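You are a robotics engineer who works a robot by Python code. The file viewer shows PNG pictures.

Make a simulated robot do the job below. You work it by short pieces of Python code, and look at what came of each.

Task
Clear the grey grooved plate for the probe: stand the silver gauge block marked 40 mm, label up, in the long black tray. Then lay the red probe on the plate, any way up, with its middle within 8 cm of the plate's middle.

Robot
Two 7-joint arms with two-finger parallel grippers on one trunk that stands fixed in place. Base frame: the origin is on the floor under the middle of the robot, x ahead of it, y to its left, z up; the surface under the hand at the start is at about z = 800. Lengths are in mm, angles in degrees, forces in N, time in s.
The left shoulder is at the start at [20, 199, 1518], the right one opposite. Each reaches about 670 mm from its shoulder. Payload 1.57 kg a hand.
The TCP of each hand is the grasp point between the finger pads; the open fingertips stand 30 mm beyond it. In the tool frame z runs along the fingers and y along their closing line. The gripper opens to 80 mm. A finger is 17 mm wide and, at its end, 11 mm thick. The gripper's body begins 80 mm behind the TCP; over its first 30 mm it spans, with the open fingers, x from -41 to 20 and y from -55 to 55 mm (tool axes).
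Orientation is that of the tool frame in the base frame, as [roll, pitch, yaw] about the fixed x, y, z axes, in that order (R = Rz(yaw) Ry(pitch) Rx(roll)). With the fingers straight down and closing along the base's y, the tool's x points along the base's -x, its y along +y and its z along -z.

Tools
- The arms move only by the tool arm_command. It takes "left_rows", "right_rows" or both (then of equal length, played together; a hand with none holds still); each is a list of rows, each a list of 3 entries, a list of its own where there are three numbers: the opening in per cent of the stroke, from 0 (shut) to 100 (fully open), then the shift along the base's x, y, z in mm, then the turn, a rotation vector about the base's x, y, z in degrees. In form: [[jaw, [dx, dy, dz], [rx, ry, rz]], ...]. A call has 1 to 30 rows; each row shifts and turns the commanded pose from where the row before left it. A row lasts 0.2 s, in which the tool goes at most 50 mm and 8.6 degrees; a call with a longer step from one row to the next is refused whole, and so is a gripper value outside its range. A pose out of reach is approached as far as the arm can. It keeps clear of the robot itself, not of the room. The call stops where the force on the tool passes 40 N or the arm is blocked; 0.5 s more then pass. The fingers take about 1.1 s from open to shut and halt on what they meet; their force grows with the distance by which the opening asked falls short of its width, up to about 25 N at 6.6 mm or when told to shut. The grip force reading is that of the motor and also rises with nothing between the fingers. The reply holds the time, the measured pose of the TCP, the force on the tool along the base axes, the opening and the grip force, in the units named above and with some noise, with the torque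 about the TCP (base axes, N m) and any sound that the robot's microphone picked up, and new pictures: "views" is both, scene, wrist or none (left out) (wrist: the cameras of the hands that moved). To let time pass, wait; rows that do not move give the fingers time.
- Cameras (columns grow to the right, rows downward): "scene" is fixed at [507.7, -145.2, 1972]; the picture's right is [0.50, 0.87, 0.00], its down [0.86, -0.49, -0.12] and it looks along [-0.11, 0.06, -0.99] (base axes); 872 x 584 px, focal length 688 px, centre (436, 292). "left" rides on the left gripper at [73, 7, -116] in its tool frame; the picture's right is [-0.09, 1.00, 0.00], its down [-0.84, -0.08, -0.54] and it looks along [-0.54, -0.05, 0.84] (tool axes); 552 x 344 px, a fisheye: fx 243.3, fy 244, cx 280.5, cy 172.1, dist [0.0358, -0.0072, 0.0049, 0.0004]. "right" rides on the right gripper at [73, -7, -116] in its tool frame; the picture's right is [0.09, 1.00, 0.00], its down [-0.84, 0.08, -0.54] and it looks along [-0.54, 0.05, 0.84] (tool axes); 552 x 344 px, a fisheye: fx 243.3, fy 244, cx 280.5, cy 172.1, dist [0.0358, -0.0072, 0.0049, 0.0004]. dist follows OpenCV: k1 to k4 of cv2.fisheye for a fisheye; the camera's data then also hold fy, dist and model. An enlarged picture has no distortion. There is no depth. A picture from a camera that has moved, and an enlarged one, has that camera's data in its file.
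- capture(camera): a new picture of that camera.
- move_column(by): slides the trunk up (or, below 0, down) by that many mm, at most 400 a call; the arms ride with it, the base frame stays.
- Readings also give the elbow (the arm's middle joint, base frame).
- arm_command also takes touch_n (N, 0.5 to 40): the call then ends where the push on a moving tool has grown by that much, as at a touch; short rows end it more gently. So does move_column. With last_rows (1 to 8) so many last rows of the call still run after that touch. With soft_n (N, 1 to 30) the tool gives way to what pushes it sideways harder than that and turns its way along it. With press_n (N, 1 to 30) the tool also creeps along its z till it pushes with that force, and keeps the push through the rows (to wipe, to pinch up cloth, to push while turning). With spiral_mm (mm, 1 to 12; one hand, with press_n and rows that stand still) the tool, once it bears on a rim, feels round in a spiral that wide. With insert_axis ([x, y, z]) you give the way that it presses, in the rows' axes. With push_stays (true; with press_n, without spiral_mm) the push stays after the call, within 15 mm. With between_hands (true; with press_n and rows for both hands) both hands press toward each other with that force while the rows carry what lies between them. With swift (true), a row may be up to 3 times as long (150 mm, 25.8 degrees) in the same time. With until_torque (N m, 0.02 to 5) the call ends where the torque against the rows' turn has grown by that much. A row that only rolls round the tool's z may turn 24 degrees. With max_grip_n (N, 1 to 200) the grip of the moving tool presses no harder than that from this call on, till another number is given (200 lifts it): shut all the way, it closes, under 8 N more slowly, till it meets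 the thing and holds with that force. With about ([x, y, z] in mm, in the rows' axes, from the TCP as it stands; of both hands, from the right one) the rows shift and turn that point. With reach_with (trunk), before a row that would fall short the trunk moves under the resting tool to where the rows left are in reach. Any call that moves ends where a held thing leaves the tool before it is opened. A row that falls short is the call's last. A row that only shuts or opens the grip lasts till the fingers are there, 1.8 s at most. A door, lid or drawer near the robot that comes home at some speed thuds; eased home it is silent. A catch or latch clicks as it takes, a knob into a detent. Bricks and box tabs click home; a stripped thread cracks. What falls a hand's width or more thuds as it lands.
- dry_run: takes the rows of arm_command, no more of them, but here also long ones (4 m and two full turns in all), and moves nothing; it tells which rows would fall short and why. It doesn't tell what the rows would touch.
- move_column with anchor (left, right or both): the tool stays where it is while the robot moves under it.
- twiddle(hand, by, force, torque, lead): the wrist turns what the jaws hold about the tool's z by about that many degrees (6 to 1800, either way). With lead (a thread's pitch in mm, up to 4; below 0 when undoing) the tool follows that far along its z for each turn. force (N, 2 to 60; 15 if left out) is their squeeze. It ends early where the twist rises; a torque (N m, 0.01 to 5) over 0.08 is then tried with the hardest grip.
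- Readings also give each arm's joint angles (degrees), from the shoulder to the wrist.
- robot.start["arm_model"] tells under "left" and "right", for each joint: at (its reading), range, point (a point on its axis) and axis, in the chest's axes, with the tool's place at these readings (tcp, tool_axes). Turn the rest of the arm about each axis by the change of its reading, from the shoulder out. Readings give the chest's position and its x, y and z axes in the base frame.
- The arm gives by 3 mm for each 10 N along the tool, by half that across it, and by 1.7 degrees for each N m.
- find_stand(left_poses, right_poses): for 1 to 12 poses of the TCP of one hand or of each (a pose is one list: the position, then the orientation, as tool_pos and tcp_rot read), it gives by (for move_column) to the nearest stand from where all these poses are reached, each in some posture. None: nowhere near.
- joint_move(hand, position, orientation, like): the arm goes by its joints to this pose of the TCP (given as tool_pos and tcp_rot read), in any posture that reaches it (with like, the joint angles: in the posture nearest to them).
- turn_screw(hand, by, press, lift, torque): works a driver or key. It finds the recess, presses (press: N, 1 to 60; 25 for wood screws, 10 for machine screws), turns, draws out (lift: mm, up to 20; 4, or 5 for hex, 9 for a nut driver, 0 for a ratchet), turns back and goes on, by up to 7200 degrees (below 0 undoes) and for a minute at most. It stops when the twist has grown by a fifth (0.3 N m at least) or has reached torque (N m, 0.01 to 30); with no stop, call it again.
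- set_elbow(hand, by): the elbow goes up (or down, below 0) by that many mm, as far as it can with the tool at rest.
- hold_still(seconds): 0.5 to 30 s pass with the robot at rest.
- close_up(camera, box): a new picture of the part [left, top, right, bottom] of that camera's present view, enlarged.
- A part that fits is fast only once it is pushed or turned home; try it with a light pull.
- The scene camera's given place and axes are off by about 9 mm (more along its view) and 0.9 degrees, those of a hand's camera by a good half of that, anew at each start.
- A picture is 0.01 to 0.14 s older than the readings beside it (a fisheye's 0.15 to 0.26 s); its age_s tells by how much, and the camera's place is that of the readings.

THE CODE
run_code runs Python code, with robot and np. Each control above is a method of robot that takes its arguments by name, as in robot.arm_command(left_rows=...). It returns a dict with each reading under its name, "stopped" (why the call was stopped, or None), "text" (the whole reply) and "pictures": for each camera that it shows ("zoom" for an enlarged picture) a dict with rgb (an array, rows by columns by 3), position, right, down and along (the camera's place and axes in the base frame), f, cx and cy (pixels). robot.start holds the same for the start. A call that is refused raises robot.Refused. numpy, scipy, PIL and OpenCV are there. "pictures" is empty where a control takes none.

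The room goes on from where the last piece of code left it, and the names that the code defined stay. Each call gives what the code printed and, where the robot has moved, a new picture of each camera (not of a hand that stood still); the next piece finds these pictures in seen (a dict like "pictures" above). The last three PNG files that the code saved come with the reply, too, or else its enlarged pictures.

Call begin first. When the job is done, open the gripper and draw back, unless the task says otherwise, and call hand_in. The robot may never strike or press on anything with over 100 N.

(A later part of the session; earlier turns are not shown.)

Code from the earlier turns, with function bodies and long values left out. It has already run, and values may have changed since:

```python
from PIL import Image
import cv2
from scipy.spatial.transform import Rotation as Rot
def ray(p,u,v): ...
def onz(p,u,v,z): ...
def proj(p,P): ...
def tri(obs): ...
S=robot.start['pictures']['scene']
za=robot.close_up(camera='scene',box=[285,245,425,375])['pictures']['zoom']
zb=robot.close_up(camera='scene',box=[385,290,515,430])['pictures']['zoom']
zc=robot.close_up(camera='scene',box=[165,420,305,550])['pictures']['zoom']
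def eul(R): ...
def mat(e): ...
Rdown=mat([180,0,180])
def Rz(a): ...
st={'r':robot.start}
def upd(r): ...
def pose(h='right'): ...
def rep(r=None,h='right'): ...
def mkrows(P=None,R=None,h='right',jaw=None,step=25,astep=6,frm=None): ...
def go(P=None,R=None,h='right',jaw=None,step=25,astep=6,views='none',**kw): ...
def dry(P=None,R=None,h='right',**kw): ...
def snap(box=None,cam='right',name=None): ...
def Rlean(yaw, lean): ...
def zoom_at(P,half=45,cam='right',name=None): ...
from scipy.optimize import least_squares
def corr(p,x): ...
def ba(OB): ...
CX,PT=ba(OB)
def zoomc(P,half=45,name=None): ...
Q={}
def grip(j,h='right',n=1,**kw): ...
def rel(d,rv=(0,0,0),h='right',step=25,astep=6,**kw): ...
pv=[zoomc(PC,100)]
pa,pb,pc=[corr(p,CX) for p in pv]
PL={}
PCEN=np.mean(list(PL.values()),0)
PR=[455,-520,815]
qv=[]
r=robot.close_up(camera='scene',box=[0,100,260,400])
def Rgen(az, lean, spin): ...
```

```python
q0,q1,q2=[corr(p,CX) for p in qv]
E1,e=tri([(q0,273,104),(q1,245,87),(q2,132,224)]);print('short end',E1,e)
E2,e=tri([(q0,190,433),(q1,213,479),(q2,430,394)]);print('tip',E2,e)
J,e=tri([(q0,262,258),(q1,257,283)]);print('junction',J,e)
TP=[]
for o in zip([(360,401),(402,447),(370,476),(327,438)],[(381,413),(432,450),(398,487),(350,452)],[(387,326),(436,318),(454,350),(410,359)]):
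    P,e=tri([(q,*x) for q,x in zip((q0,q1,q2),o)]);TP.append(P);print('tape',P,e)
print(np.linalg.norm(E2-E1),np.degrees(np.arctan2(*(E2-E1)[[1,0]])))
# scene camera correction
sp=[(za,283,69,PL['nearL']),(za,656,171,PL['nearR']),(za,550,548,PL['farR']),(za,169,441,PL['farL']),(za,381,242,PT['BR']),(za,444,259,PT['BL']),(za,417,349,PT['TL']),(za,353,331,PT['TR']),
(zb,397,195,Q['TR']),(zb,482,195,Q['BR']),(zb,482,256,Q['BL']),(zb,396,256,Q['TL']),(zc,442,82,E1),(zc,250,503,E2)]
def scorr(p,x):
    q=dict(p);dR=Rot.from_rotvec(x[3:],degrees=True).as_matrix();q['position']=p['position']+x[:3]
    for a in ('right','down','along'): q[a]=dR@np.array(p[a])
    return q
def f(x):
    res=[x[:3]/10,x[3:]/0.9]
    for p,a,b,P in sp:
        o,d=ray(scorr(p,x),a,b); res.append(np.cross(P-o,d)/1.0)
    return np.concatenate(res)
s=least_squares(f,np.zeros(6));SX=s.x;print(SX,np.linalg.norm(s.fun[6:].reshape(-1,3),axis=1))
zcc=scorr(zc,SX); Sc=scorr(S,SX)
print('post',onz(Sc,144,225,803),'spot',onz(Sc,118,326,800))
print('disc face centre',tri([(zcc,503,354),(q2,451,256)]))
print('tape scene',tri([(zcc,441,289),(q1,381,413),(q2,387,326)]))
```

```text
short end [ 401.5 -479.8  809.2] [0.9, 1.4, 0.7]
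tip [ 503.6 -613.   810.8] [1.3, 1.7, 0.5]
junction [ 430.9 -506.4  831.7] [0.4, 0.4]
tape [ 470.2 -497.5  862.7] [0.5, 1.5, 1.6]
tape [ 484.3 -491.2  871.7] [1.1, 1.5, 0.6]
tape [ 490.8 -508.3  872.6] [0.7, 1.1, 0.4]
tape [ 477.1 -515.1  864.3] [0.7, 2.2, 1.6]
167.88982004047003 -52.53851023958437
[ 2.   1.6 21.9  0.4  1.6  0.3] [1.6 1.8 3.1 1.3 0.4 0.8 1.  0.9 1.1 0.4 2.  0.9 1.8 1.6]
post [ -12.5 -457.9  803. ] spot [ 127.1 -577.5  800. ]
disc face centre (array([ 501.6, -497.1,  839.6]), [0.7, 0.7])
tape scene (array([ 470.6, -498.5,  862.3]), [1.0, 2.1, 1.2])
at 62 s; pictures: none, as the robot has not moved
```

```python
from scipy import ndimage as ndi
from scipy.optimize import minimize
def mask(p):
    a=p['rgb'].astype(int); m=(a[...,0]>170)&((a[...,0]-a[...,2]>70)|(a[...,0]>245))
    m=ndi.binary_opening(m,iterations=1); l,n=ndi.label(m)
    red=(a[...,0]>200)&(a[...,1]<90)
    keep=[i for i in range(1,n+1) if (red&(l==i)).sum()>200]
    return np.isin(l,keep)
VS=[q0,q1,q2,zcc]; MS=[mask(p) for p in VS]
OCC=[]
for p in VS:
    a=p['rgb'].astype(int); OCC.append(ndi.binary_dilation(ndi.binary_opening((a[...,2]>a[...,1]+6)&(a[...,2]>70)&(a[...,0]<200)&(abs(a[...,0]-a[...,2])<40),iterations=2),iterations=3))
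OCC[3][:]=False
def circ(c,n,r,k=32):
    n=n/np.linalg.norm(n);a=np.cross(n,[0,0,1.]);a/=np.linalg.norm(a);b=np.cross(n,a);t=np.linspace(0,2*np.pi,k,endpoint=False)
    return c+r*(np.outer(np.cos(t),a)+np.outer(np.sin(t),b))
def parts(x):
    e1,e2,dc=x[:3],x[3:6],x[6:9]; sj,rd,th,rs,r1,r2,r3,r4,r5,s1,s2,s3=x[9:21]
    L=np.linalg.norm(e2-e1);a=(e2-e1)/L; j=e1+a*sj; n=(dc-j)/np.linalg.norm(dc-j)
    F=lambda c0,c1,ra,rb,ax:np.vstack([circ(c0,ax,ra),circ(c1,ax,rb)])
    return [F(e1,e1+a*s1,r1,r1,a),F(e1+a*s1,e1+a*s2,r2,r2,a),F(e1+a*s2,e1+a*s3,r3,r3,a),F(e1+a*s3,e2,r4,r5,a),F(j,dc-n*th,rs,rs,n),F(dc-n*th,dc,rd,rd,n)]
def pj(p,P):
    P=P-p['position'];z=P@p['along'];return np.stack([p['cx']+p['f']*(P@p['right'])/z,p['cy']+p['f']*(P@p['down'])/z],1)
def rend(p,ps,shift=(0,0)):
    im=np.zeros(p['rgb'].shape[:2],np.uint8)
    for P in ps: cv2.fillConvexPoly(im,cv2.convexHull(((pj(p,P)+shift)*16).astype(np.int32)),255,cv2.LINE_AA,4)
    return im
bl=lambda m:cv2.GaussianBlur(m.astype(np.float32),(0,0),2.5)[::3,::3]
MB=[bl(m) for m in MS]
x0=np.r_[E1,E2,[501.6,-497.1,839.6],52,40,18,7.5,6,8,12,8,4,12,37,80,np.zeros(8)]
def f(x):
    ps=parts(x)
    return np.concatenate([((bl(rend(p,ps,x[21+2*i:23+2*i])/255.)-MB[i])*(~OCC[i][::3,::3])).ravel() for i,p in enumerate(VS)]+[x[21:]*0.15])
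def jac(x):
    return np.stack([(f(x+0.4*e)-f(x-0.4*e))/0.8 for e in np.eye(len(x))],1)
x=x0.copy()
for it in range(14):
    r_=f(x);Jm=jac(x);dx=-np.linalg.solve(Jm.T@Jm+0.05*np.eye(len(x)),Jm.T@r_);x+=np.clip(dx,-3,3)
print((f(x)**2).sum(),x); PX=x.copy()
ims=[]
for i,p in enumerate(VS):
    im=p['rgb'].copy();cs,_=cv2.findContours((rend(p,parts(x),x[21+2*i:23+2*i])>127).astype(np.uint8),cv2.RETR_LIST,cv2.CHAIN_APPROX_NONE);cv2.drawContours(im,cs,-1,(0,255,255),1)
    ims.append(im[:552,150:702] if i==3 else im)
Image.fromarray(np.vstack([np.hstack(ims[:2]),np.hstack(ims[2:])])).save('a.png')
for P in parts(x): print(P[:,2].min().round(1),P[P[:,2].argmin()],P[:,2].max().round(1))
```

```text
395.0208345928497 [ 403.3 -481.8  808.5  502.9 -612.8  807.2  500.7 -496.5  838.6   50.5
   36.3   15.9    6.8    5.8    7.5   10.2    6.8    2.6    8.8   34.3
   75.1   -3.9    7.6    1.8    0.2    1.8    4.3   -4.     1.2]
802.6 [ 408.6 -488.7  802.6] 814.4
800.8 [ 424.  -509.   800.8] 815.9
797.7 [ 448.7 -541.5  797.7] 818.5
801.1 [ 448.7 -541.5  801.1] 814.8
801.9 [ 436.3 -521.   801.9] 838.6
799.0 [ 500.3 -496.6  799. ] 871.9
at 62 s; pictures: a.png
```

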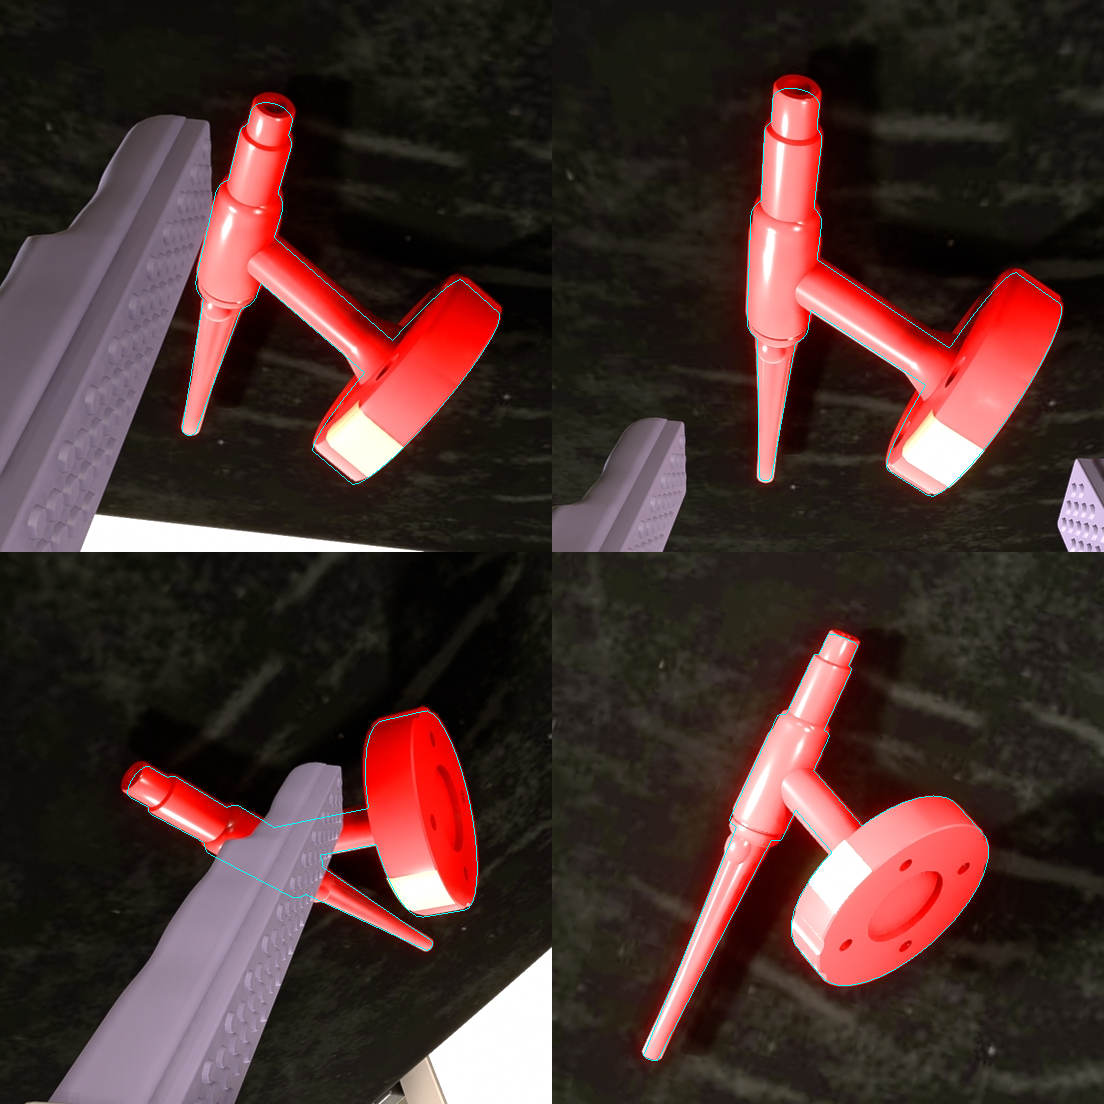

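```python
e1,e2,dc=PX[:3],PX[3:6],PX[6:9]
pa_=(e2-e1)/np.linalg.norm(e2-e1); jn=e1+pa_*PX[9]; n=(dc-jn)/np.linalg.norm(dc-jn)
D=dc-n*PX[11]/2
tn=((TP[1]-TP[0])+(TP[2]-TP[3])); tn/=np.linalg.norm(tn)
print('n',n.round(3).tolist(),'tape n',tn.round(3).tolist(),'D',D,'j',jn)
c=np.cross(n,[0,0,1.]); c/=np.linalg.norm(c); z0=np.cross(n,c); print(c.round(2).tolist(),z0.round(2).tolist())
def Rgrasp(phi,flip):
    z=np.cos(np.radians(phi))*z0+np.sin(np.radians(phi))*c; y=-n if flip else n
    return np.stack([np.cross(y,z),y,z],1)
for flip,dy in [(True,-82.3),(False,97.7)]:
    Rg=Rgrasp(25,flip); Pg=D-44*Rg[:,2]
    # target: pen centred along the trough
    Rt=Rz(dy); pen_mid=(e1+e2)/2; lat=Rt@np.cross([0,0,1.],pa_)
    tgt=np.array([308.6,-211.6,0])-35*lat; tgt[2]=pen_mid[2]+10
    Pp=tgt+Rt@(Pg-pen_mid); Rp=Rt@Rg
    print(flip,Pg,np.round(eul(Rg),1),Pp,np.round(eul(Rp),1))
    print(robot.find_stand(right_poses=[Pg.tolist()+eul(Rg),(Pg+[0,0,60]).tolist()+eul(Rg)])['text'],robot.find_stand(right_poses=[Pp.tolist()+eul(Rp),(Pp+[0,0,60]).tolist()+eul(Rp)])['text'])
    # dry path
    cur=pose(); rows=[]
    way=[([440,-450,950],Rgen(-30,30,0)),([440,-460,950],Rgen(-30,30,60))] if flip else []
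    way+=[(Pg-60*Rg[:,2],Rg),(Pg,Rg),(Pg+[0,0,60],Rg),(Pp+[0,0,50],Rp),(Pp,Rp)]
    for P,R in way:
        rows+=mkrows(P,R,step=120,astep=30,frm=cur); cur=(np.array(P,float),R)
    print(len(rows),robot.dry_run(right_rows=rows)['text'])
```

```text
n [0.86, 0.327, 0.392] tape n [0.79, 0.369, 0.49] D [ 493.8 -499.1  835.5] j [ 433.8 -522.   808.1]
[0.36, -0.93, 0.0] [0.37, 0.14, -0.92]
True [ 472.6 -487.3  872.1] [-154.8  -22.9  -79.5] [ 346.  -198.2  882.1] [-154.8  -22.9 -161.8]
by: -100.0 by: 0.0
14 every row is in reach
False [ 472.6 -487.3  872.1] [154.8  22.9 100.5] [ 271.2 -225.   882.1] [ 154.8   22.9 -161.8]
by: -100.0 by: 0.0
8 every row is in reach
at 62 s; pictures: scene
```

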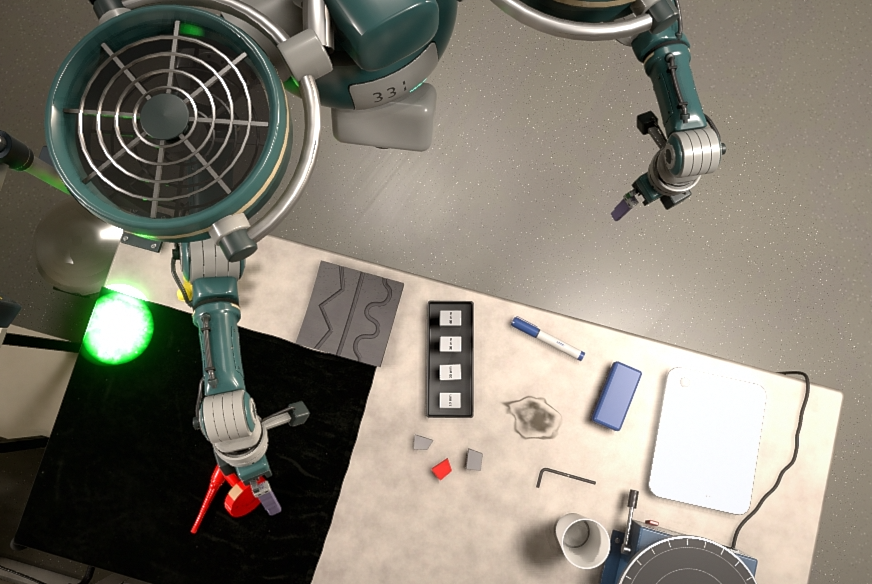

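```python
Rg=Rgrasp(25,True); Pg=D-44*Rg[:,2]
go([470,-450,950],Rgen(-30,30,-40),astep=8)
go([465,-460,950],Rgen(-30,32,20),astep=8); qv.append(zoomc(PR,85))
go([465,-465,950],Rgen(-30,32,70),astep=8)
r=upd(robot.move_column(by=-50,anchor='right')); rep()
go(Pg-60*Rg[:,2],Rg,jaw=60,step=15); upd(robot.hold_still(seconds=0.5)); rep()
qv.append(zoomc(D,80,name='a.png'))
```

```text
t 63.5 stop None | pos [471.5, -449.6, 948.7] rot [174.1, 29.3, 138.5] F [-0.6, -0.8, -0.1] T [0.03, -0.02, -0.02] w 80.0 gf 0.0 
   elbow [166.6, -350.4, 1086.1] q [44.7, 40.5, -12.1, 64.0, 28.3, -79.2, 30.9] chest [-0.9, 0.6, 1199.2]
t 65.5 stop None | pos [465.8, -461.0, 952.2] rot [-154.3, 20.2, -155.6] F [0.6, 0.4, -0.6] T [0.03, 0.0, -0.03] w 80.0 gf 0.0 
   elbow [151.1, -374.4, 1097.6] q [43.6, 49.5, -23.5, 68.1, 38.1, -73.2, -21.6] chest [-0.9, 0.6, 1199.2]
t 67.3 stop None | pos [464.8, -465.6, 949.2] rot [-148.3, -5.4, -111.6] F [0.1, -0.7, 0.2] T [0.07, 0.03, 0.05] w 80.0 gf 0.0 
   elbow [148.6, -383.4, 1111.1] q [47.7, 53.5, -33.8, 66.5, 44.2, -69.5, -69.0] chest [-0.9, 0.6, 1199.2]
t 68.8 stop None | pos [464.8, -465.5, 949.4] rot [-148.4, -5.2, -111.7] F [0.6, -0.5, -0.5] T [0.01, 0.0, 0.02] w 80.0 gf 0.0 
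   elbow [154.3, -386.7, 1083.1] q [54.2, 55.6, -34.2, 69.5, 46.1, -77.4, -69.6] chest [-0.5, 0.5, 1150.9]
t 70.4 stop None | pos [445.5, -472.2, 921.8] rot [-155.1, -23.1, -79.3] F [0.9, 0.3, 0.4] T [-0.02, 0.0, 0.01] w 48.1 gf 0.2 
   elbow [122.2, -405.7, 1079.7] q [46.6, 63.5, -38.6, 77.0, 50.9, -68.5, -99.2] chest [-0.5, 0.5, 1150.9]
t 70.9 stop None | pos [445.6, -472.3, 921.9] rot [-155.0, -23.0, -79.4] F [-0.1, 0.7, -0.2] T [-0.04, -0.02, -0.01] w 48.1 gf 0.0 
   elbow [122.6, -404.4, 1079.6] q [46.6, 63.4, -38.6, 76.9, 50.9, -68.6, -99.1] chest [-0.5, 0.5, 1150.9]
at 71 s; pictures: scene, right, left, a.png
```

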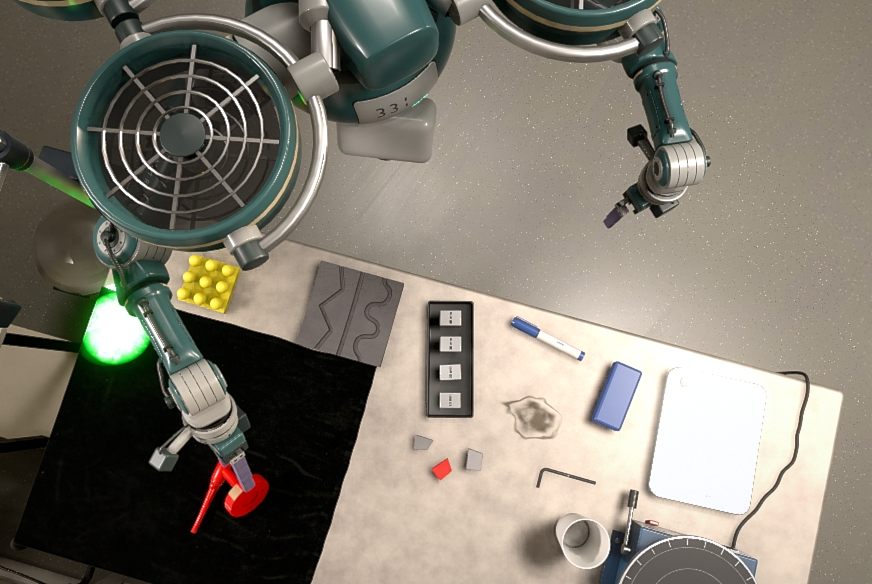

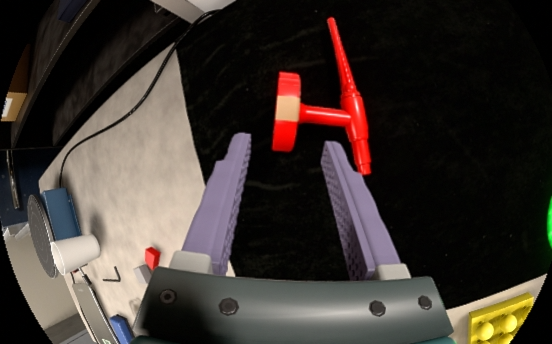

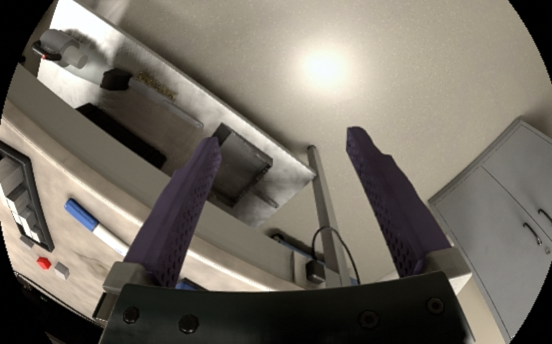

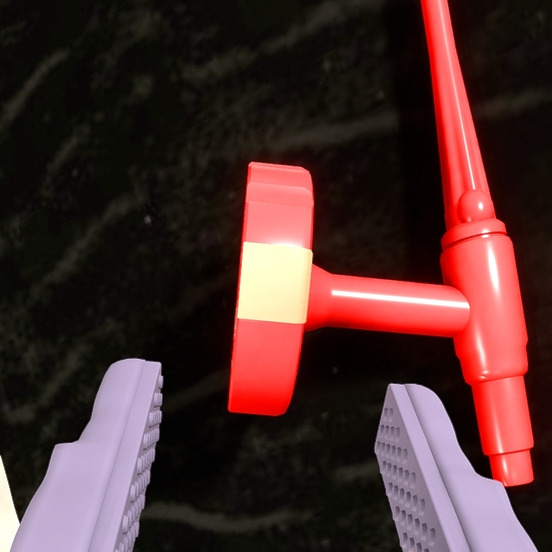

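```python
def occ(p):
    a=p['rgb'].astype(int); return ndi.binary_dilation(ndi.binary_opening((a[...,2]>a[...,1]+6)&(a[...,2]>70)&(a[...,0]<215)&(abs(a[...,0]-a[...,2])<40),iterations=2),iterations=3)
VS=[corr(p,CX) for p in qv]; MS=[mask(p) for p in VS]; OCC=[occ(p) for p in VS]; MB=[bl(m) for m in MS]
x=np.r_[PX[:21],np.zeros(2*len(VS))]
def f(x):
    ps=parts(x)
    return np.concatenate([((bl(rend(p,ps,x[21+2*i:23+2*i])/255.)-MB[i])*(~OCC[i][::3,::3])).ravel() for i,p in enumerate(VS)]+[x[21:]*0.3])
for it in range(10):
    r_=f(x);Jm=jac(x);dx=-np.linalg.solve(Jm.T@Jm+0.05*np.eye(len(x)),Jm.T@r_);x+=np.clip(dx,-3,3)
print((f(x)**2).sum(),x); PX2=x.copy()
e1,e2,dc=x[:3],x[3:6],x[6:9]
pa_=(e2-e1)/np.linalg.norm(e2-e1); jn=e1+pa_*x[9]; n2=(dc-jn)/np.linalg.norm(dc-jn); D2=dc-n2*x[11]/2
print(n2.round(3).tolist(),D2,np.degrees(np.arccos(n@n2)))
p=VS[-1]; im=p['rgb'].copy();cs,_=cv2.findContours((rend(p,parts(x))>127).astype(np.uint8),cv2.RETR_LIST,cv2.CHAIN_APPROX_NONE);cv2.drawContours(im,cs,-1,(0,255,255),1);Image.fromarray(im).save('b.png')
upd(robot.set_elbow(hand='right',by=-35)); rep()
if np.linalg.norm(D2-D)<4 and np.degrees(np.arccos(n@n2))<4:
    n,D=n2,D2; c=np.cross(n,[0,0,1.]); c/=np.linalg.norm(c); z0=np.cross(n,c)
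    Rg=Rgrasp(25,True); Pg=D-45*Rg[:,2]
    go(Pg-30*Rg[:,2],Rg,step=8,touch_n=3)
    if not st['r']['stopped']: go(Pg,Rg,step=4,touch_n=3)
    upd(robot.hold_still(seconds=0.5)); rep(); print(Pg)
    z=snap([200,60,390,250],name='a.png')
```

```text
890.4359465024023 [ 404.  -486.4  803.6  503.4 -614.4  810.8  503.4 -500.6  836.7   51.5
   37.    16.6    7.2    5.8    7.7   10.4    7.     2.3    9.    34.6
   75.9    2.1    3.4    7.9   -5.8   -2.8   -0.1   -7.7    1.2   -7.7
    4.3]
[0.858, 0.336, 0.389] [ 496.3 -503.3  833.4] 0.4959231892633876
t 71.9 stop None | pos [445.4, -472.1, 921.7] rot [-154.9, -22.9, -79.4] F [-0.2, 0.4, 0.3] T [0.0, -0.01, 0.02] w 48.1 gf 0.1 
   elbow [129.7, -388.3, 1047.4] q [37.6, 54.4, -16.7, 77.1, 40.4, -76.8, -107.3] chest [-1.2, 0.1, 1147.3]
at 72 s; pictures: scene, b.png
```

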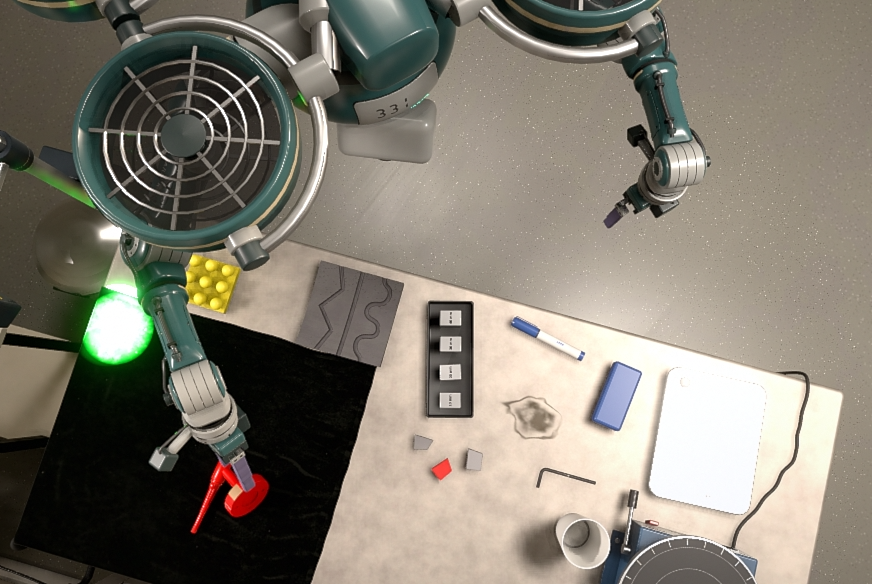

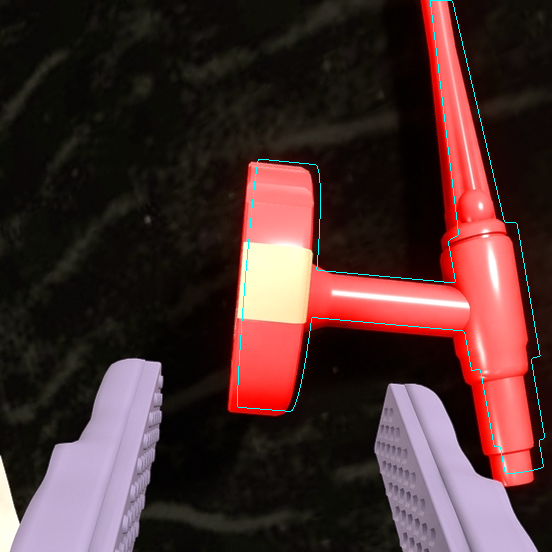

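```python
Dm=(D+D2)/2+1.8*n
Rg=Rgrasp(25,True); Pg=Dm-44*Rg[:,2]; print(Pg)
go(Pg-30*Rg[:,2],Rg,step=8,touch_n=3)
if not st['r']['stopped']: go(Pg,Rg,step=4,touch_n=3)
upd(robot.hold_still(seconds=0.5)); rep()
z=snap([200,60,390,250],name='a.png')
```

```text
[ 475.4 -488.8  871.8]
t 73.5 stop None | pos [458.3, -480.5, 897.7] rot [-155.2, -22.8, -79.5] F [0.0, -0.9, 0.9] T [-0.02, 0.03, 0.01] w 48.1 gf 0.1 
   elbow [140.0, -377.4, 1042.1] q [40.8, 50.5, -19.3, 67.0, 38.4, -70.9, -111.2] chest [-1.2, 0.0, 1147.5]
t 75.8 stop None | pos [476.2, -489.2, 871.0] rot [-154.7, -22.9, -79.7] F [0.1, 0.1, 1.3] T [0.01, -0.01, 0.01] w 48.1 gf 0.0 
   elbow [163.2, -364.0, 1045.0] q [46.1, 45.2, -21.5, 52.3, 36.8, -62.7, -117.1] chest [-1.2, 0.0, 1147.5]
t 76.3 stop None | pos [476.3, -489.2, 870.9] rot [-154.7, -22.9, -79.7] F [0.2, -0.3, 0.3] T [-0.02, 0.01, -0.02] w 48.1 gf 0.2 
   elbow [163.2, -364.0, 1045.0] q [46.1, 45.2, -21.5, 52.2, 36.8, -62.6, -117.1] chest [-1.2, 0.0, 1147.5]
at 76 s; pictures: scene, right, a.png
```

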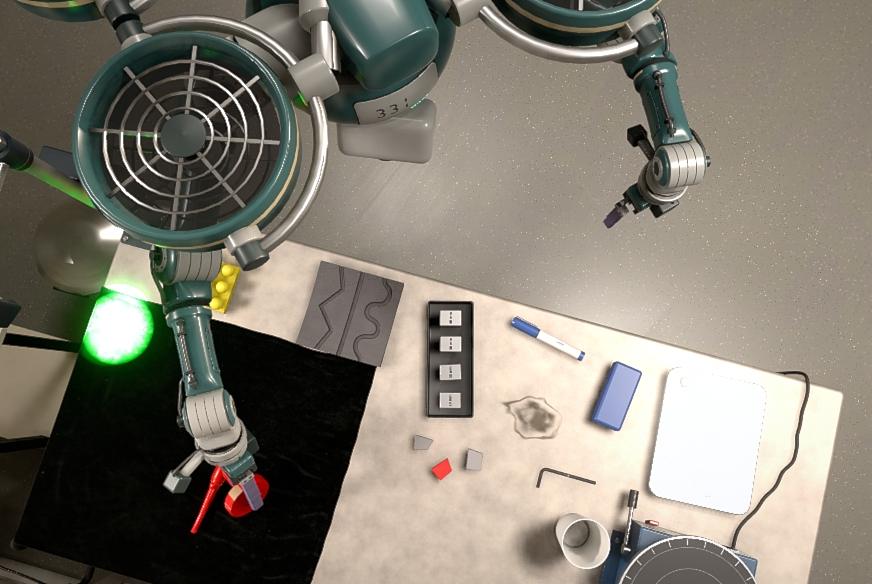

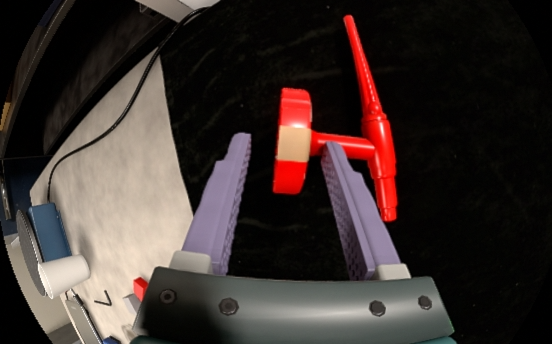

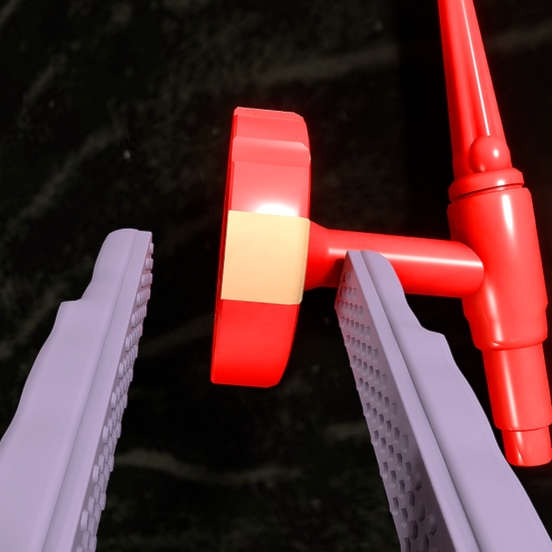

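```python
z['tool']=pose(); za1=corr(qv[-1],CX); za2=corr(z,CX); p0,Rt=pose()
for k,a,b in [('tape1',(242,242),(227,211)),('tape2',(312,249),(309,219)),('tape3',(305,324),(301,305)),('tape4',(237,318),(221,299)),('stem root',(311,297),(306,254)),('stem/pen',(470,312),(484,271))]:
    P,e=tri([(za1,*a),(za2,*b)]); print(k,P,Rt.T@(P-p0),e)
for q in [(8.5,-24,30),(8.5,24,30),(-8.5,24,30),(0,0,30)]: print(q,proj(za2,p0+Rt@np.array(q)))
# disc from its silhouette: tangent rays at top and bottom
_,d1=ray(za2,268,109);o,d2=ray(za2,246,386);m=(d1+d2)/np.linalg.norm(d1+d2);half=np.arccos(d1@d2)/2
print('disc centre in tool',Rt.T@(o+m*36.5/np.sin(half)-p0))
```

```text
tape1 [ 494.6 -511.5  872.7] [23.9 -9.2 13.3] [0.5, 0.5]
tape2 [ 478.2 -517.4  868. ] [24.8  8.6 11. ] [0.4, 0.4]
tape3 [ 471.7 -499.7  866.5] [7.1 9.1 4.3] [0.5, 0.5]
tape4 [ 487.3 -493.6  872.7] [ 6.5 -8.8  5. ] [0.5, 0.5]
stem root [ 483.6 -506.9  833.4] [ 2.6 14.2 39.5] [0.8, 0.8]
stem/pen [ 440.4 -523.   820.6] [ 5.2 61.6 33.7] [0.7, 0.7]
(8.5, -24, 30) [161.3 236.7]
(8.5, 24, 30) [348.1 254.3]
(-8.5, 24, 30) [335.3 310.5]
(0, 0, 30) [251.4 274.9]
disc centre in tool [ 2.9  1.3 38.4]
at 76 s; pictures: none, as the robot has not moved
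```

```python
rel(Rt@np.array([2,2,-5]),step=3)
grip(35); grip(0,n=3)
GP=pose()
z=snap([200,60,390,250],name='a.png')
rel([0,0,20],step=4); upd(robot.hold_still(seconds=0.8)); rep()
z=snap([200,60,390,250],name='b.png')
```

```text
t 77.0 stop None | pos [473.9, -488.5, 876.0] rot [-154.4, -23.0, -79.6] F [-0.6, 0.2, 0.0] T [-0.04, -0.03, 0.02] w 48.1 gf 0.1 
   elbow [159.6, -366.6, 1044.5] q [45.0, 46.4, -21.0, 54.8, 37.3, -63.9, -116.4] chest [-1.2, -0.1, 1147.5]
t 77.8 stop None | pos [473.8, -488.5, 875.9] rot [-154.4, -23.0, -79.6] F [1.5, 0.0, -0.8] T [0.03, -0.02, 0.0] w 28.1 gf 0.0 
   elbow [159.6, -366.6, 1044.5] q [45.0, 46.4, -21.0, 54.8, 37.3, -63.9, -116.4] chest [-1.2, 0.0, 1147.5]
t 79.2 stop None | pos [473.8, -488.5, 875.9] rot [-154.6, -22.9, -79.6] F [-0.5, -0.5, 0.0] T [0.01, 0.04, -0.02] w 16.9 gf 25.3 
   elbow [159.6, -366.6, 1044.5] q [45.1, 46.4, -21.0, 54.7, 37.3, -64.0, -116.4] chest [-1.2, 0.0, 1147.5]
t 80.5 stop None | pos [473.2, -489.8, 894.7] rot [-154.5, -23.0, -79.7] F [-0.5, -0.1, -1.4] T [-0.03, 0.04, 0.01] w 16.9 gf 24.8 
   elbow [156.0, -370.5, 1051.6] q [46.3, 47.7, -20.8, 57.5, 37.8, -67.5, -115.9] chest [-1.2, 0.0, 1147.5]
t 81.3 stop None | pos [473.1, -489.8, 895.2] rot [-154.6, -22.8, -79.6] F [0.0, 0.0, -0.2] T [0.0, 0.02, -0.03] w 16.9 gf 25.3 
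   elbow [156.0, -370.5, 1051.6] q [46.3, 47.7, -20.8, 57.6, 37.8, -67.6, -115.9] chest [-1.2, 0.1, 1147.5]
at 81 s; pictures: scene, right, a.png, b.png
```

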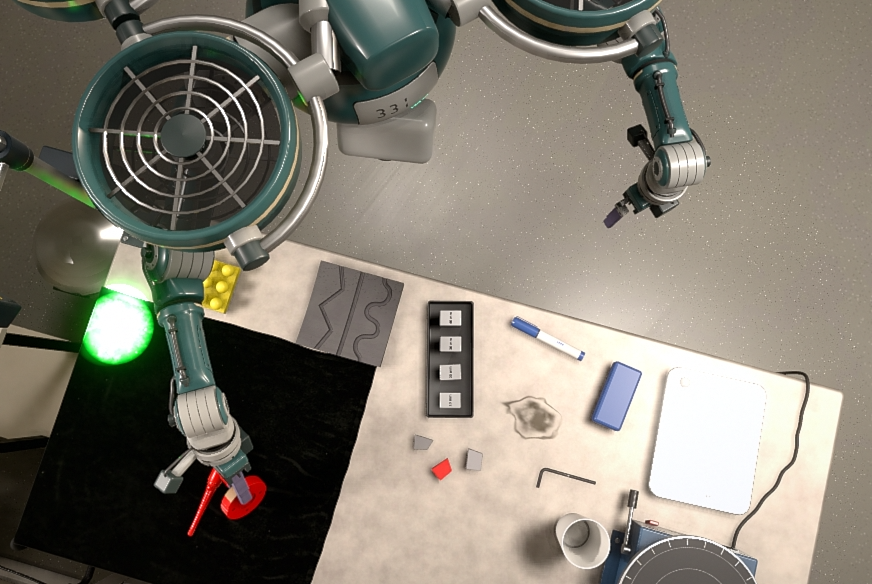

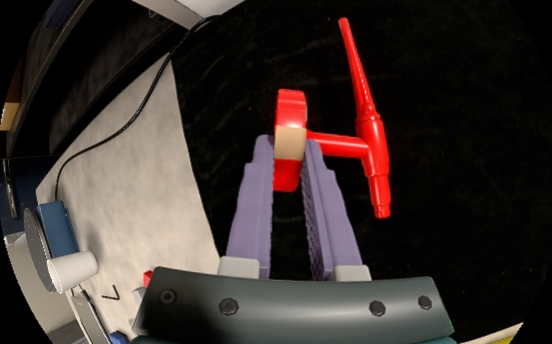

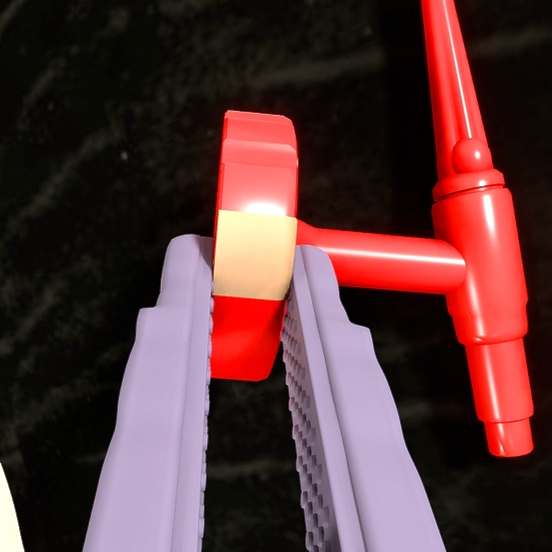

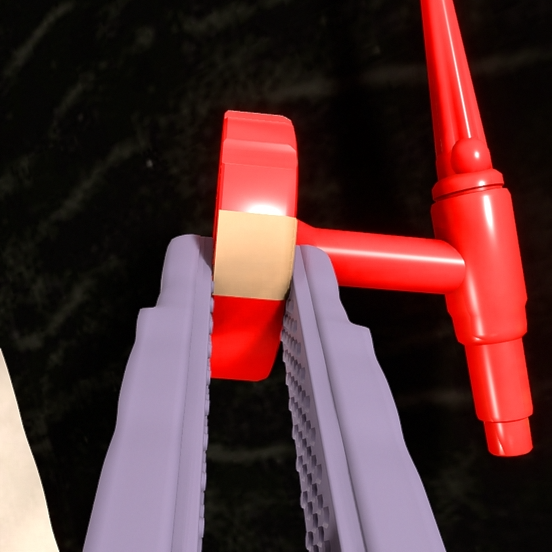

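```python
xm=PX[:21].copy(); sh=np.array([1.3,-2.0,0]); xm[:3]+=sh; xm[3:6]+=sh; xm[6:9]+=sh
MP=parts(xm); me1,me2=xm[:3],xm[3:6]; pdir=me2-me1; pyaw=np.degrees(np.arctan2(pdir[1],pdir[0]))
ua=np.array([1,1,0])/2**.5; ud=np.array([-1,1,0])/2**.5; C0=np.array([308.6,-211.6,0])
surf=lambda P:805.8+((P-C0)@ud)**2/(2*205)
Rt_=Rz(-135-pyaw); pm=(me1+me2)/2
for d0 in (25,30,33,36,40):
    T=C0+d0*ud; T[2]=pm[2]
    W=[T+(P-pm)@Rt_.T for P in MP]
    print(d0,[round(float((P[:,2]-surf(P)).min()),1) for P in W])
best=min(np.arange(25,45,0.5),key=lambda d0:abs(np.subtract(*[(lambda P:(P[:,2]-surf(P)).min())(C0+d0*ud+[0,0,pm[2]]+(MP[i]-pm)@Rt_.T) for i in (2,5)])))
T=C0+best*ud; T[2]=pm[2]; W=[T+(P-pm)@Rt_.T for P in MP]; dz=-min((P[:,2]-surf(P)).min() for P in (W[2],W[5])); T[2]+=dz
Pp=T+Rt_@(GP[0]-pm); Rp=Rt_@GP[1]; W=[T+(P-pm)@Rt_.T for P in MP]
print(best,dz,Pp,np.round(eul(Rp),1),'disc contact a,d',((W[5][(W[5][:,2]-surf(W[5])).argmin()]-C0)@np.array([ua,ud]).T))
rel([-8,8,45],step=10)
Pm=(pose()[0]+Pp+[0,0,55])/2; Rm=Rz((-135-pyaw)/2)@GP[1]
dry(Pm,Rm); go(Pm,Rm,step=15,astep=4)
upd(robot.move_column(by=70,anchor='right')); rep()
dry(Pp+[0,0,50],Rp)
```

```text
25 [-4.7, -6.6, -9.7, -6.3, -5.1, -11.4]
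30 [-5.4, -7.3, -10.4, -7.0, -5.7, -10.4]
33 [-5.9, -7.8, -10.9, -7.5, -6.2, -9.8]
36 [-6.4, -8.3, -11.4, -8.0, -6.6, -9.3]
40 [-7.2, -9.1, -12.2, -8.8, -7.3, -8.8]
30.0 10.409731945694489 [ 350.2 -201.4  886.3] [-154.6  -22.9 -161.8] disc contact a,d [ 11.7 -38.2]
t 82.8 stop None | pos [465.4, -479.4, 939.1] rot [-154.5, -22.9, -79.6] F [-0.1, 0.6, -1.7] T [-0.01, 0.04, -0.02] w 16.9 gf 24.9 
   elbow [151.5, -385.1, 1060.4] q [47.5, 51.3, -19.8, 67.6, 39.1, -77.0, -112.5] chest [-1.2, 0.0, 1147.4]
every row is in reach
t 85.4 stop None | pos [408.4, -341.7, 941.4] rot [-154.6, -23.3, -120.9] F [-0.4, -0.9, -0.5] T [0.02, 0.0, 0.01] w 16.9 gf 25.1 
   elbow [186.0, -343.7, 1056.9] q [55.4, 41.9, -46.3, 93.9, 28.9, -115.8, -40.6] chest [-0.8, 0.4, 1147.5]
t 87.0 stop None | pos [408.8, -341.9, 940.8] rot [-154.6, -23.1, -120.8] F [0.0, -0.6, -0.2] T [-0.01, 0.02, -0.01] w 16.9 gf 24.7 
   elbow [175.3, -340.5, 1103.1] q [48.2, 41.1, -50.5, 88.8, 25.7, -104.4, -36.2] chest [-1.0, 0.0, 1216.4]
every row is in reach
at 87 s; pictures: scene, right, left
```

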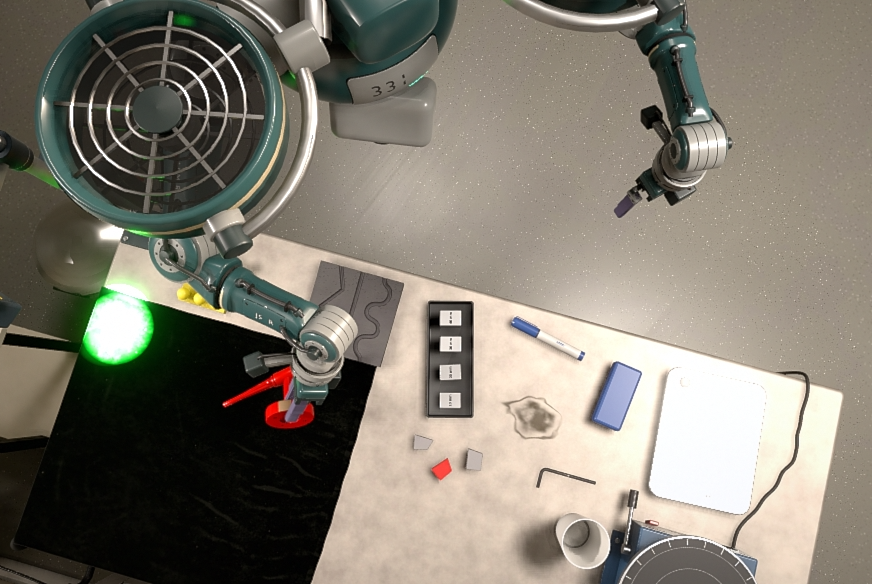

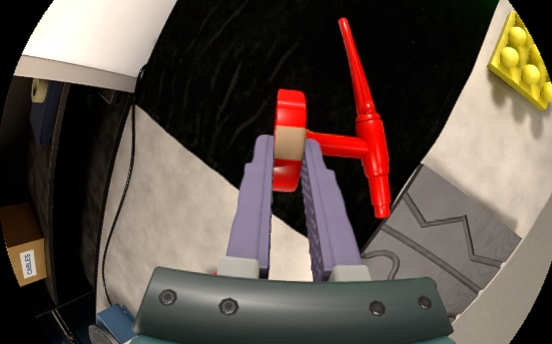

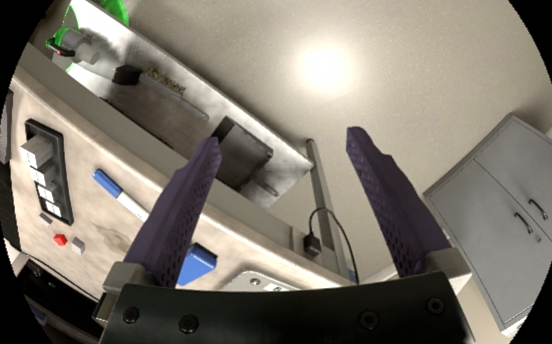

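```python
upd(robot.move_column(by=30,anchor='right')); rep()
Pp2=Pp+1.5*ud
dry(Pp2+[0,0,45],Rp)
go(Pp2+[0,0,45],Rp,step=15,astep=4)
go(Pp2+[0,0,18],Rp,step=6,touch_n=3)
upd(robot.hold_still(seconds=0.6)); rep()
z=snap([180,0,440,260],name='a.png')
r=robot.close_up(camera='scene',box=[270,230,440,390]); Image.fromarray(r['pictures']['zoom']['rgb']).save('b.png')
```

```text
t 88.1 stop None | pos [408.8, -341.7, 941.1] rot [-154.6, -23.1, -120.8] F [0.4, 1.8, -0.7] T [-0.01, -0.04, 0.0] w 16.9 gf 25.3 
   elbow [172.9, -333.2, 1120.3] q [45.5, 39.6, -52.0, 84.7, 23.6, -99.2, -34.8] chest [-0.4, 1.3, 1247.7]
every row is in reach
t 90.6 stop None | pos [349.8, -201.8, 933.4] rot [-154.5, -22.8, -161.7] F [0.2, 1.1, -0.9] T [0.01, 0.01, 0.0] w 16.9 gf 24.9 
   elbow [231.3, -243.8, 1141.3] q [61.4, 16.7, -76.1, 68.1, 50.8, -115.9, 23.7] chest [-0.3, 0.5, 1250.0]
t 92.2 stop None | pos [348.9, -200.9, 903.4] rot [-154.5, -22.8, -161.5] F [-0.3, 0.0, -1.1] T [0.03, 0.0, -0.02] w 16.9 gf 24.6 
   elbow [233.3, -232.3, 1140.0] q [62.4, 14.9, -84.9, 61.6, 55.4, -107.3, 24.6] chest [-0.2, 0.4, 1250.2]
t 92.8 stop None | pos [348.9, -200.8, 903.5] rot [-154.5, -22.8, -161.5] F [-0.3, -0.7, 0.6] T [0.02, 0.02, -0.02] w 16.9 gf 24.7 
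   elbow [233.3, -232.3, 1140.0] q [62.4, 14.9, -84.8, 61.7, 55.3, -107.3, 24.6] chest [-0.2, 0.4, 1250.2]
at 93 s; pictures: scene, right, left, a.png, b.png
```

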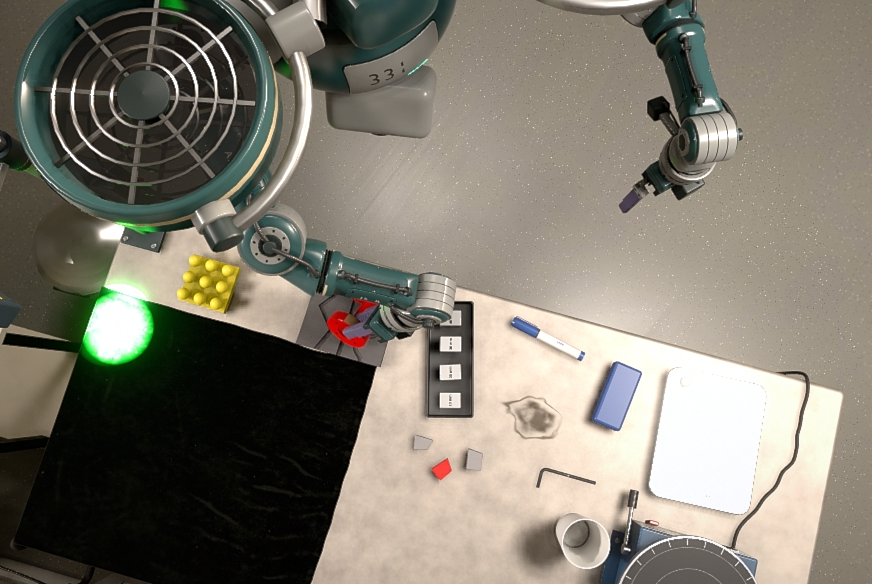

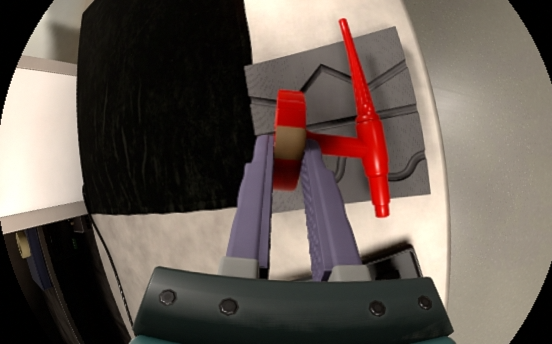

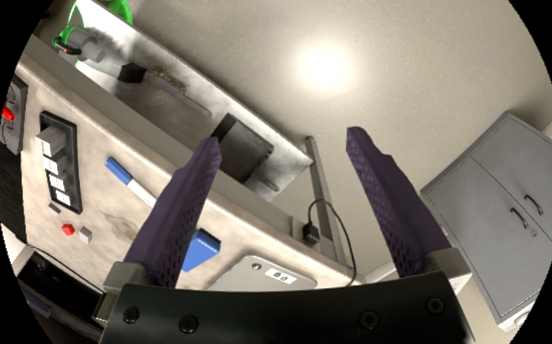

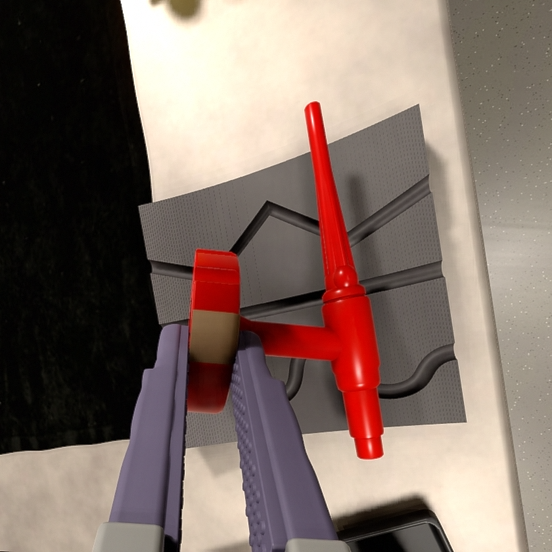

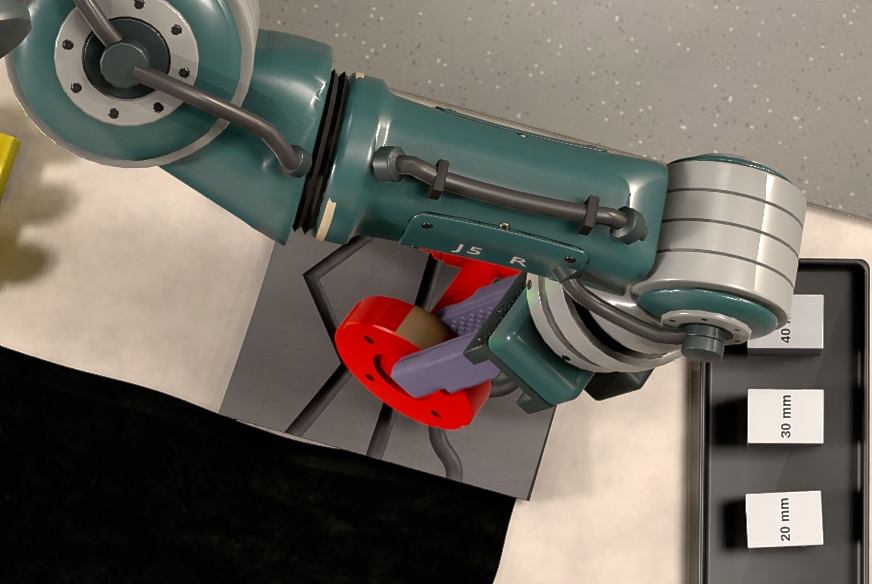

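```python
rel([0,0,-9],step=3,touch_n=3)
if not st['r']['stopped']: rel([0,0,-15],step=0.8,touch_n=2.5)
upd(robot.hold_still(seconds=1.0)); rep()
z=snap([180,0,440,260],name='a.png')
```

```text
t 93.8 stop None | pos [348.5, -201.9, 893.2] rot [-154.5, -22.8, -161.7] F [0.2, -0.5, -0.4] T [0.03, -0.01, 0.0] w 16.9 gf 25.0 
   elbow [228.9, -232.4, 1136.8] q [61.4, 14.0, -85.3, 59.6, 54.6, -105.7, 24.2] chest [-0.3, 0.4, 1250.2]
t 96.3 stop stopped in row 10 (right hand): the force on the tool changed by as much as was asked; the commanded pose now lies on the row's line, as far along as the tool got | pos [347.8, -201.3, 888.3] rot [-154.5, -22.9, -161.6] F [0.0, 0.0, 1.5] T [0.0, 0.04, -0.01] w 16.9 gf 24.8 
   elbow [228.4, -228.3, 1138.8] q [60.9, 13.2, -85.4, 57.9, 54.2, -104.8, 23.6] chest [-0.2, 0.4, 1250.2]
t 97.3 stop None | pos [347.9, -201.3, 888.3] rot [-154.5, -22.9, -161.6] F [-0.6, 0.5, 0.8] T [-0.02, 0.03, -0.03] w 16.9 gf 24.7 
   elbow [228.4, -228.3, 1138.8] q [60.9, 13.2, -85.4, 57.9, 54.2, -104.8, 23.6] chest [-0.2, 0.4, 1250.2]
at 97 s; pictures: scene, right, a.png
```

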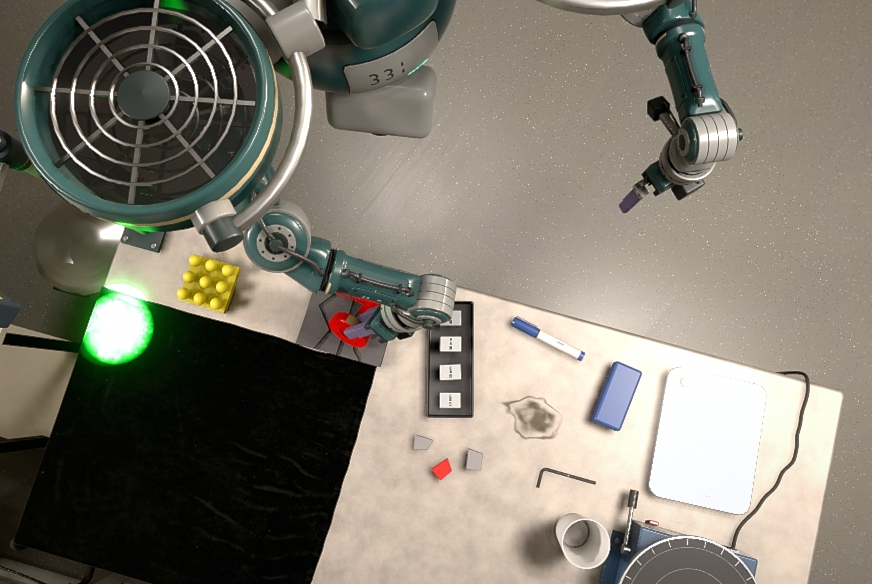

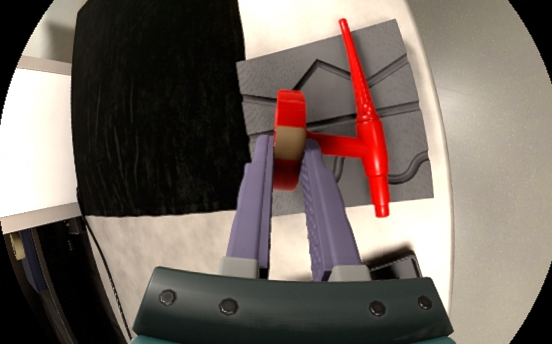

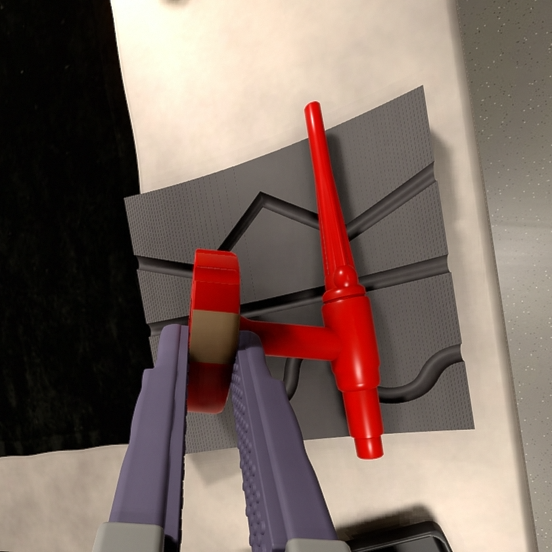

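```python
grip(26,n=3); grip(34,n=3)
z=snap([180,0,440,260],name='a.png')
grip(55,n=2); upd(robot.hold_still(seconds=1.5))
z=snap([180,0,440,260],name='b.png')
```

```text
t 98.0 stop None | pos [347.8, -201.3, 888.3] rot [-154.5, -22.9, -161.6] F [0.8, 1.1, 0.9] T [0.0, -0.03, 0.0] w 20.7 gf 0.1 
   elbow [228.4, -228.3, 1138.8] q [60.9, 13.2, -85.4, 58.0, 54.2, -104.8, 23.6] chest [-0.2, 0.4, 1250.2]
t 99.0 stop None | pos [347.9, -201.3, 888.3] rot [-154.5, -22.9, -161.6] F [0.8, 0.3, 0.0] T [-0.02, -0.02, 0.0] w 27.0 gf 0.0 
   elbow [228.4, -228.3, 1138.8] q [60.9, 13.2, -85.4, 57.9, 54.2, -104.8, 23.6] chest [-0.2, 0.4, 1250.2]
t 100.2 stop None | pos [347.9, -201.3, 888.3] rot [-154.5, -22.9, -161.6] F [0.6, 0.2, -0.2] T [0.02, -0.02, 0.0] w 43.8 gf 0.0 
   elbow [228.4, -228.3, 1138.8] q [60.9, 13.2, -85.4, 57.9, 54.2, -104.8, 23.6] chest [-0.2, 0.4, 1250.2]
at 102 s; pictures: scene, right, a.png, b.png
```

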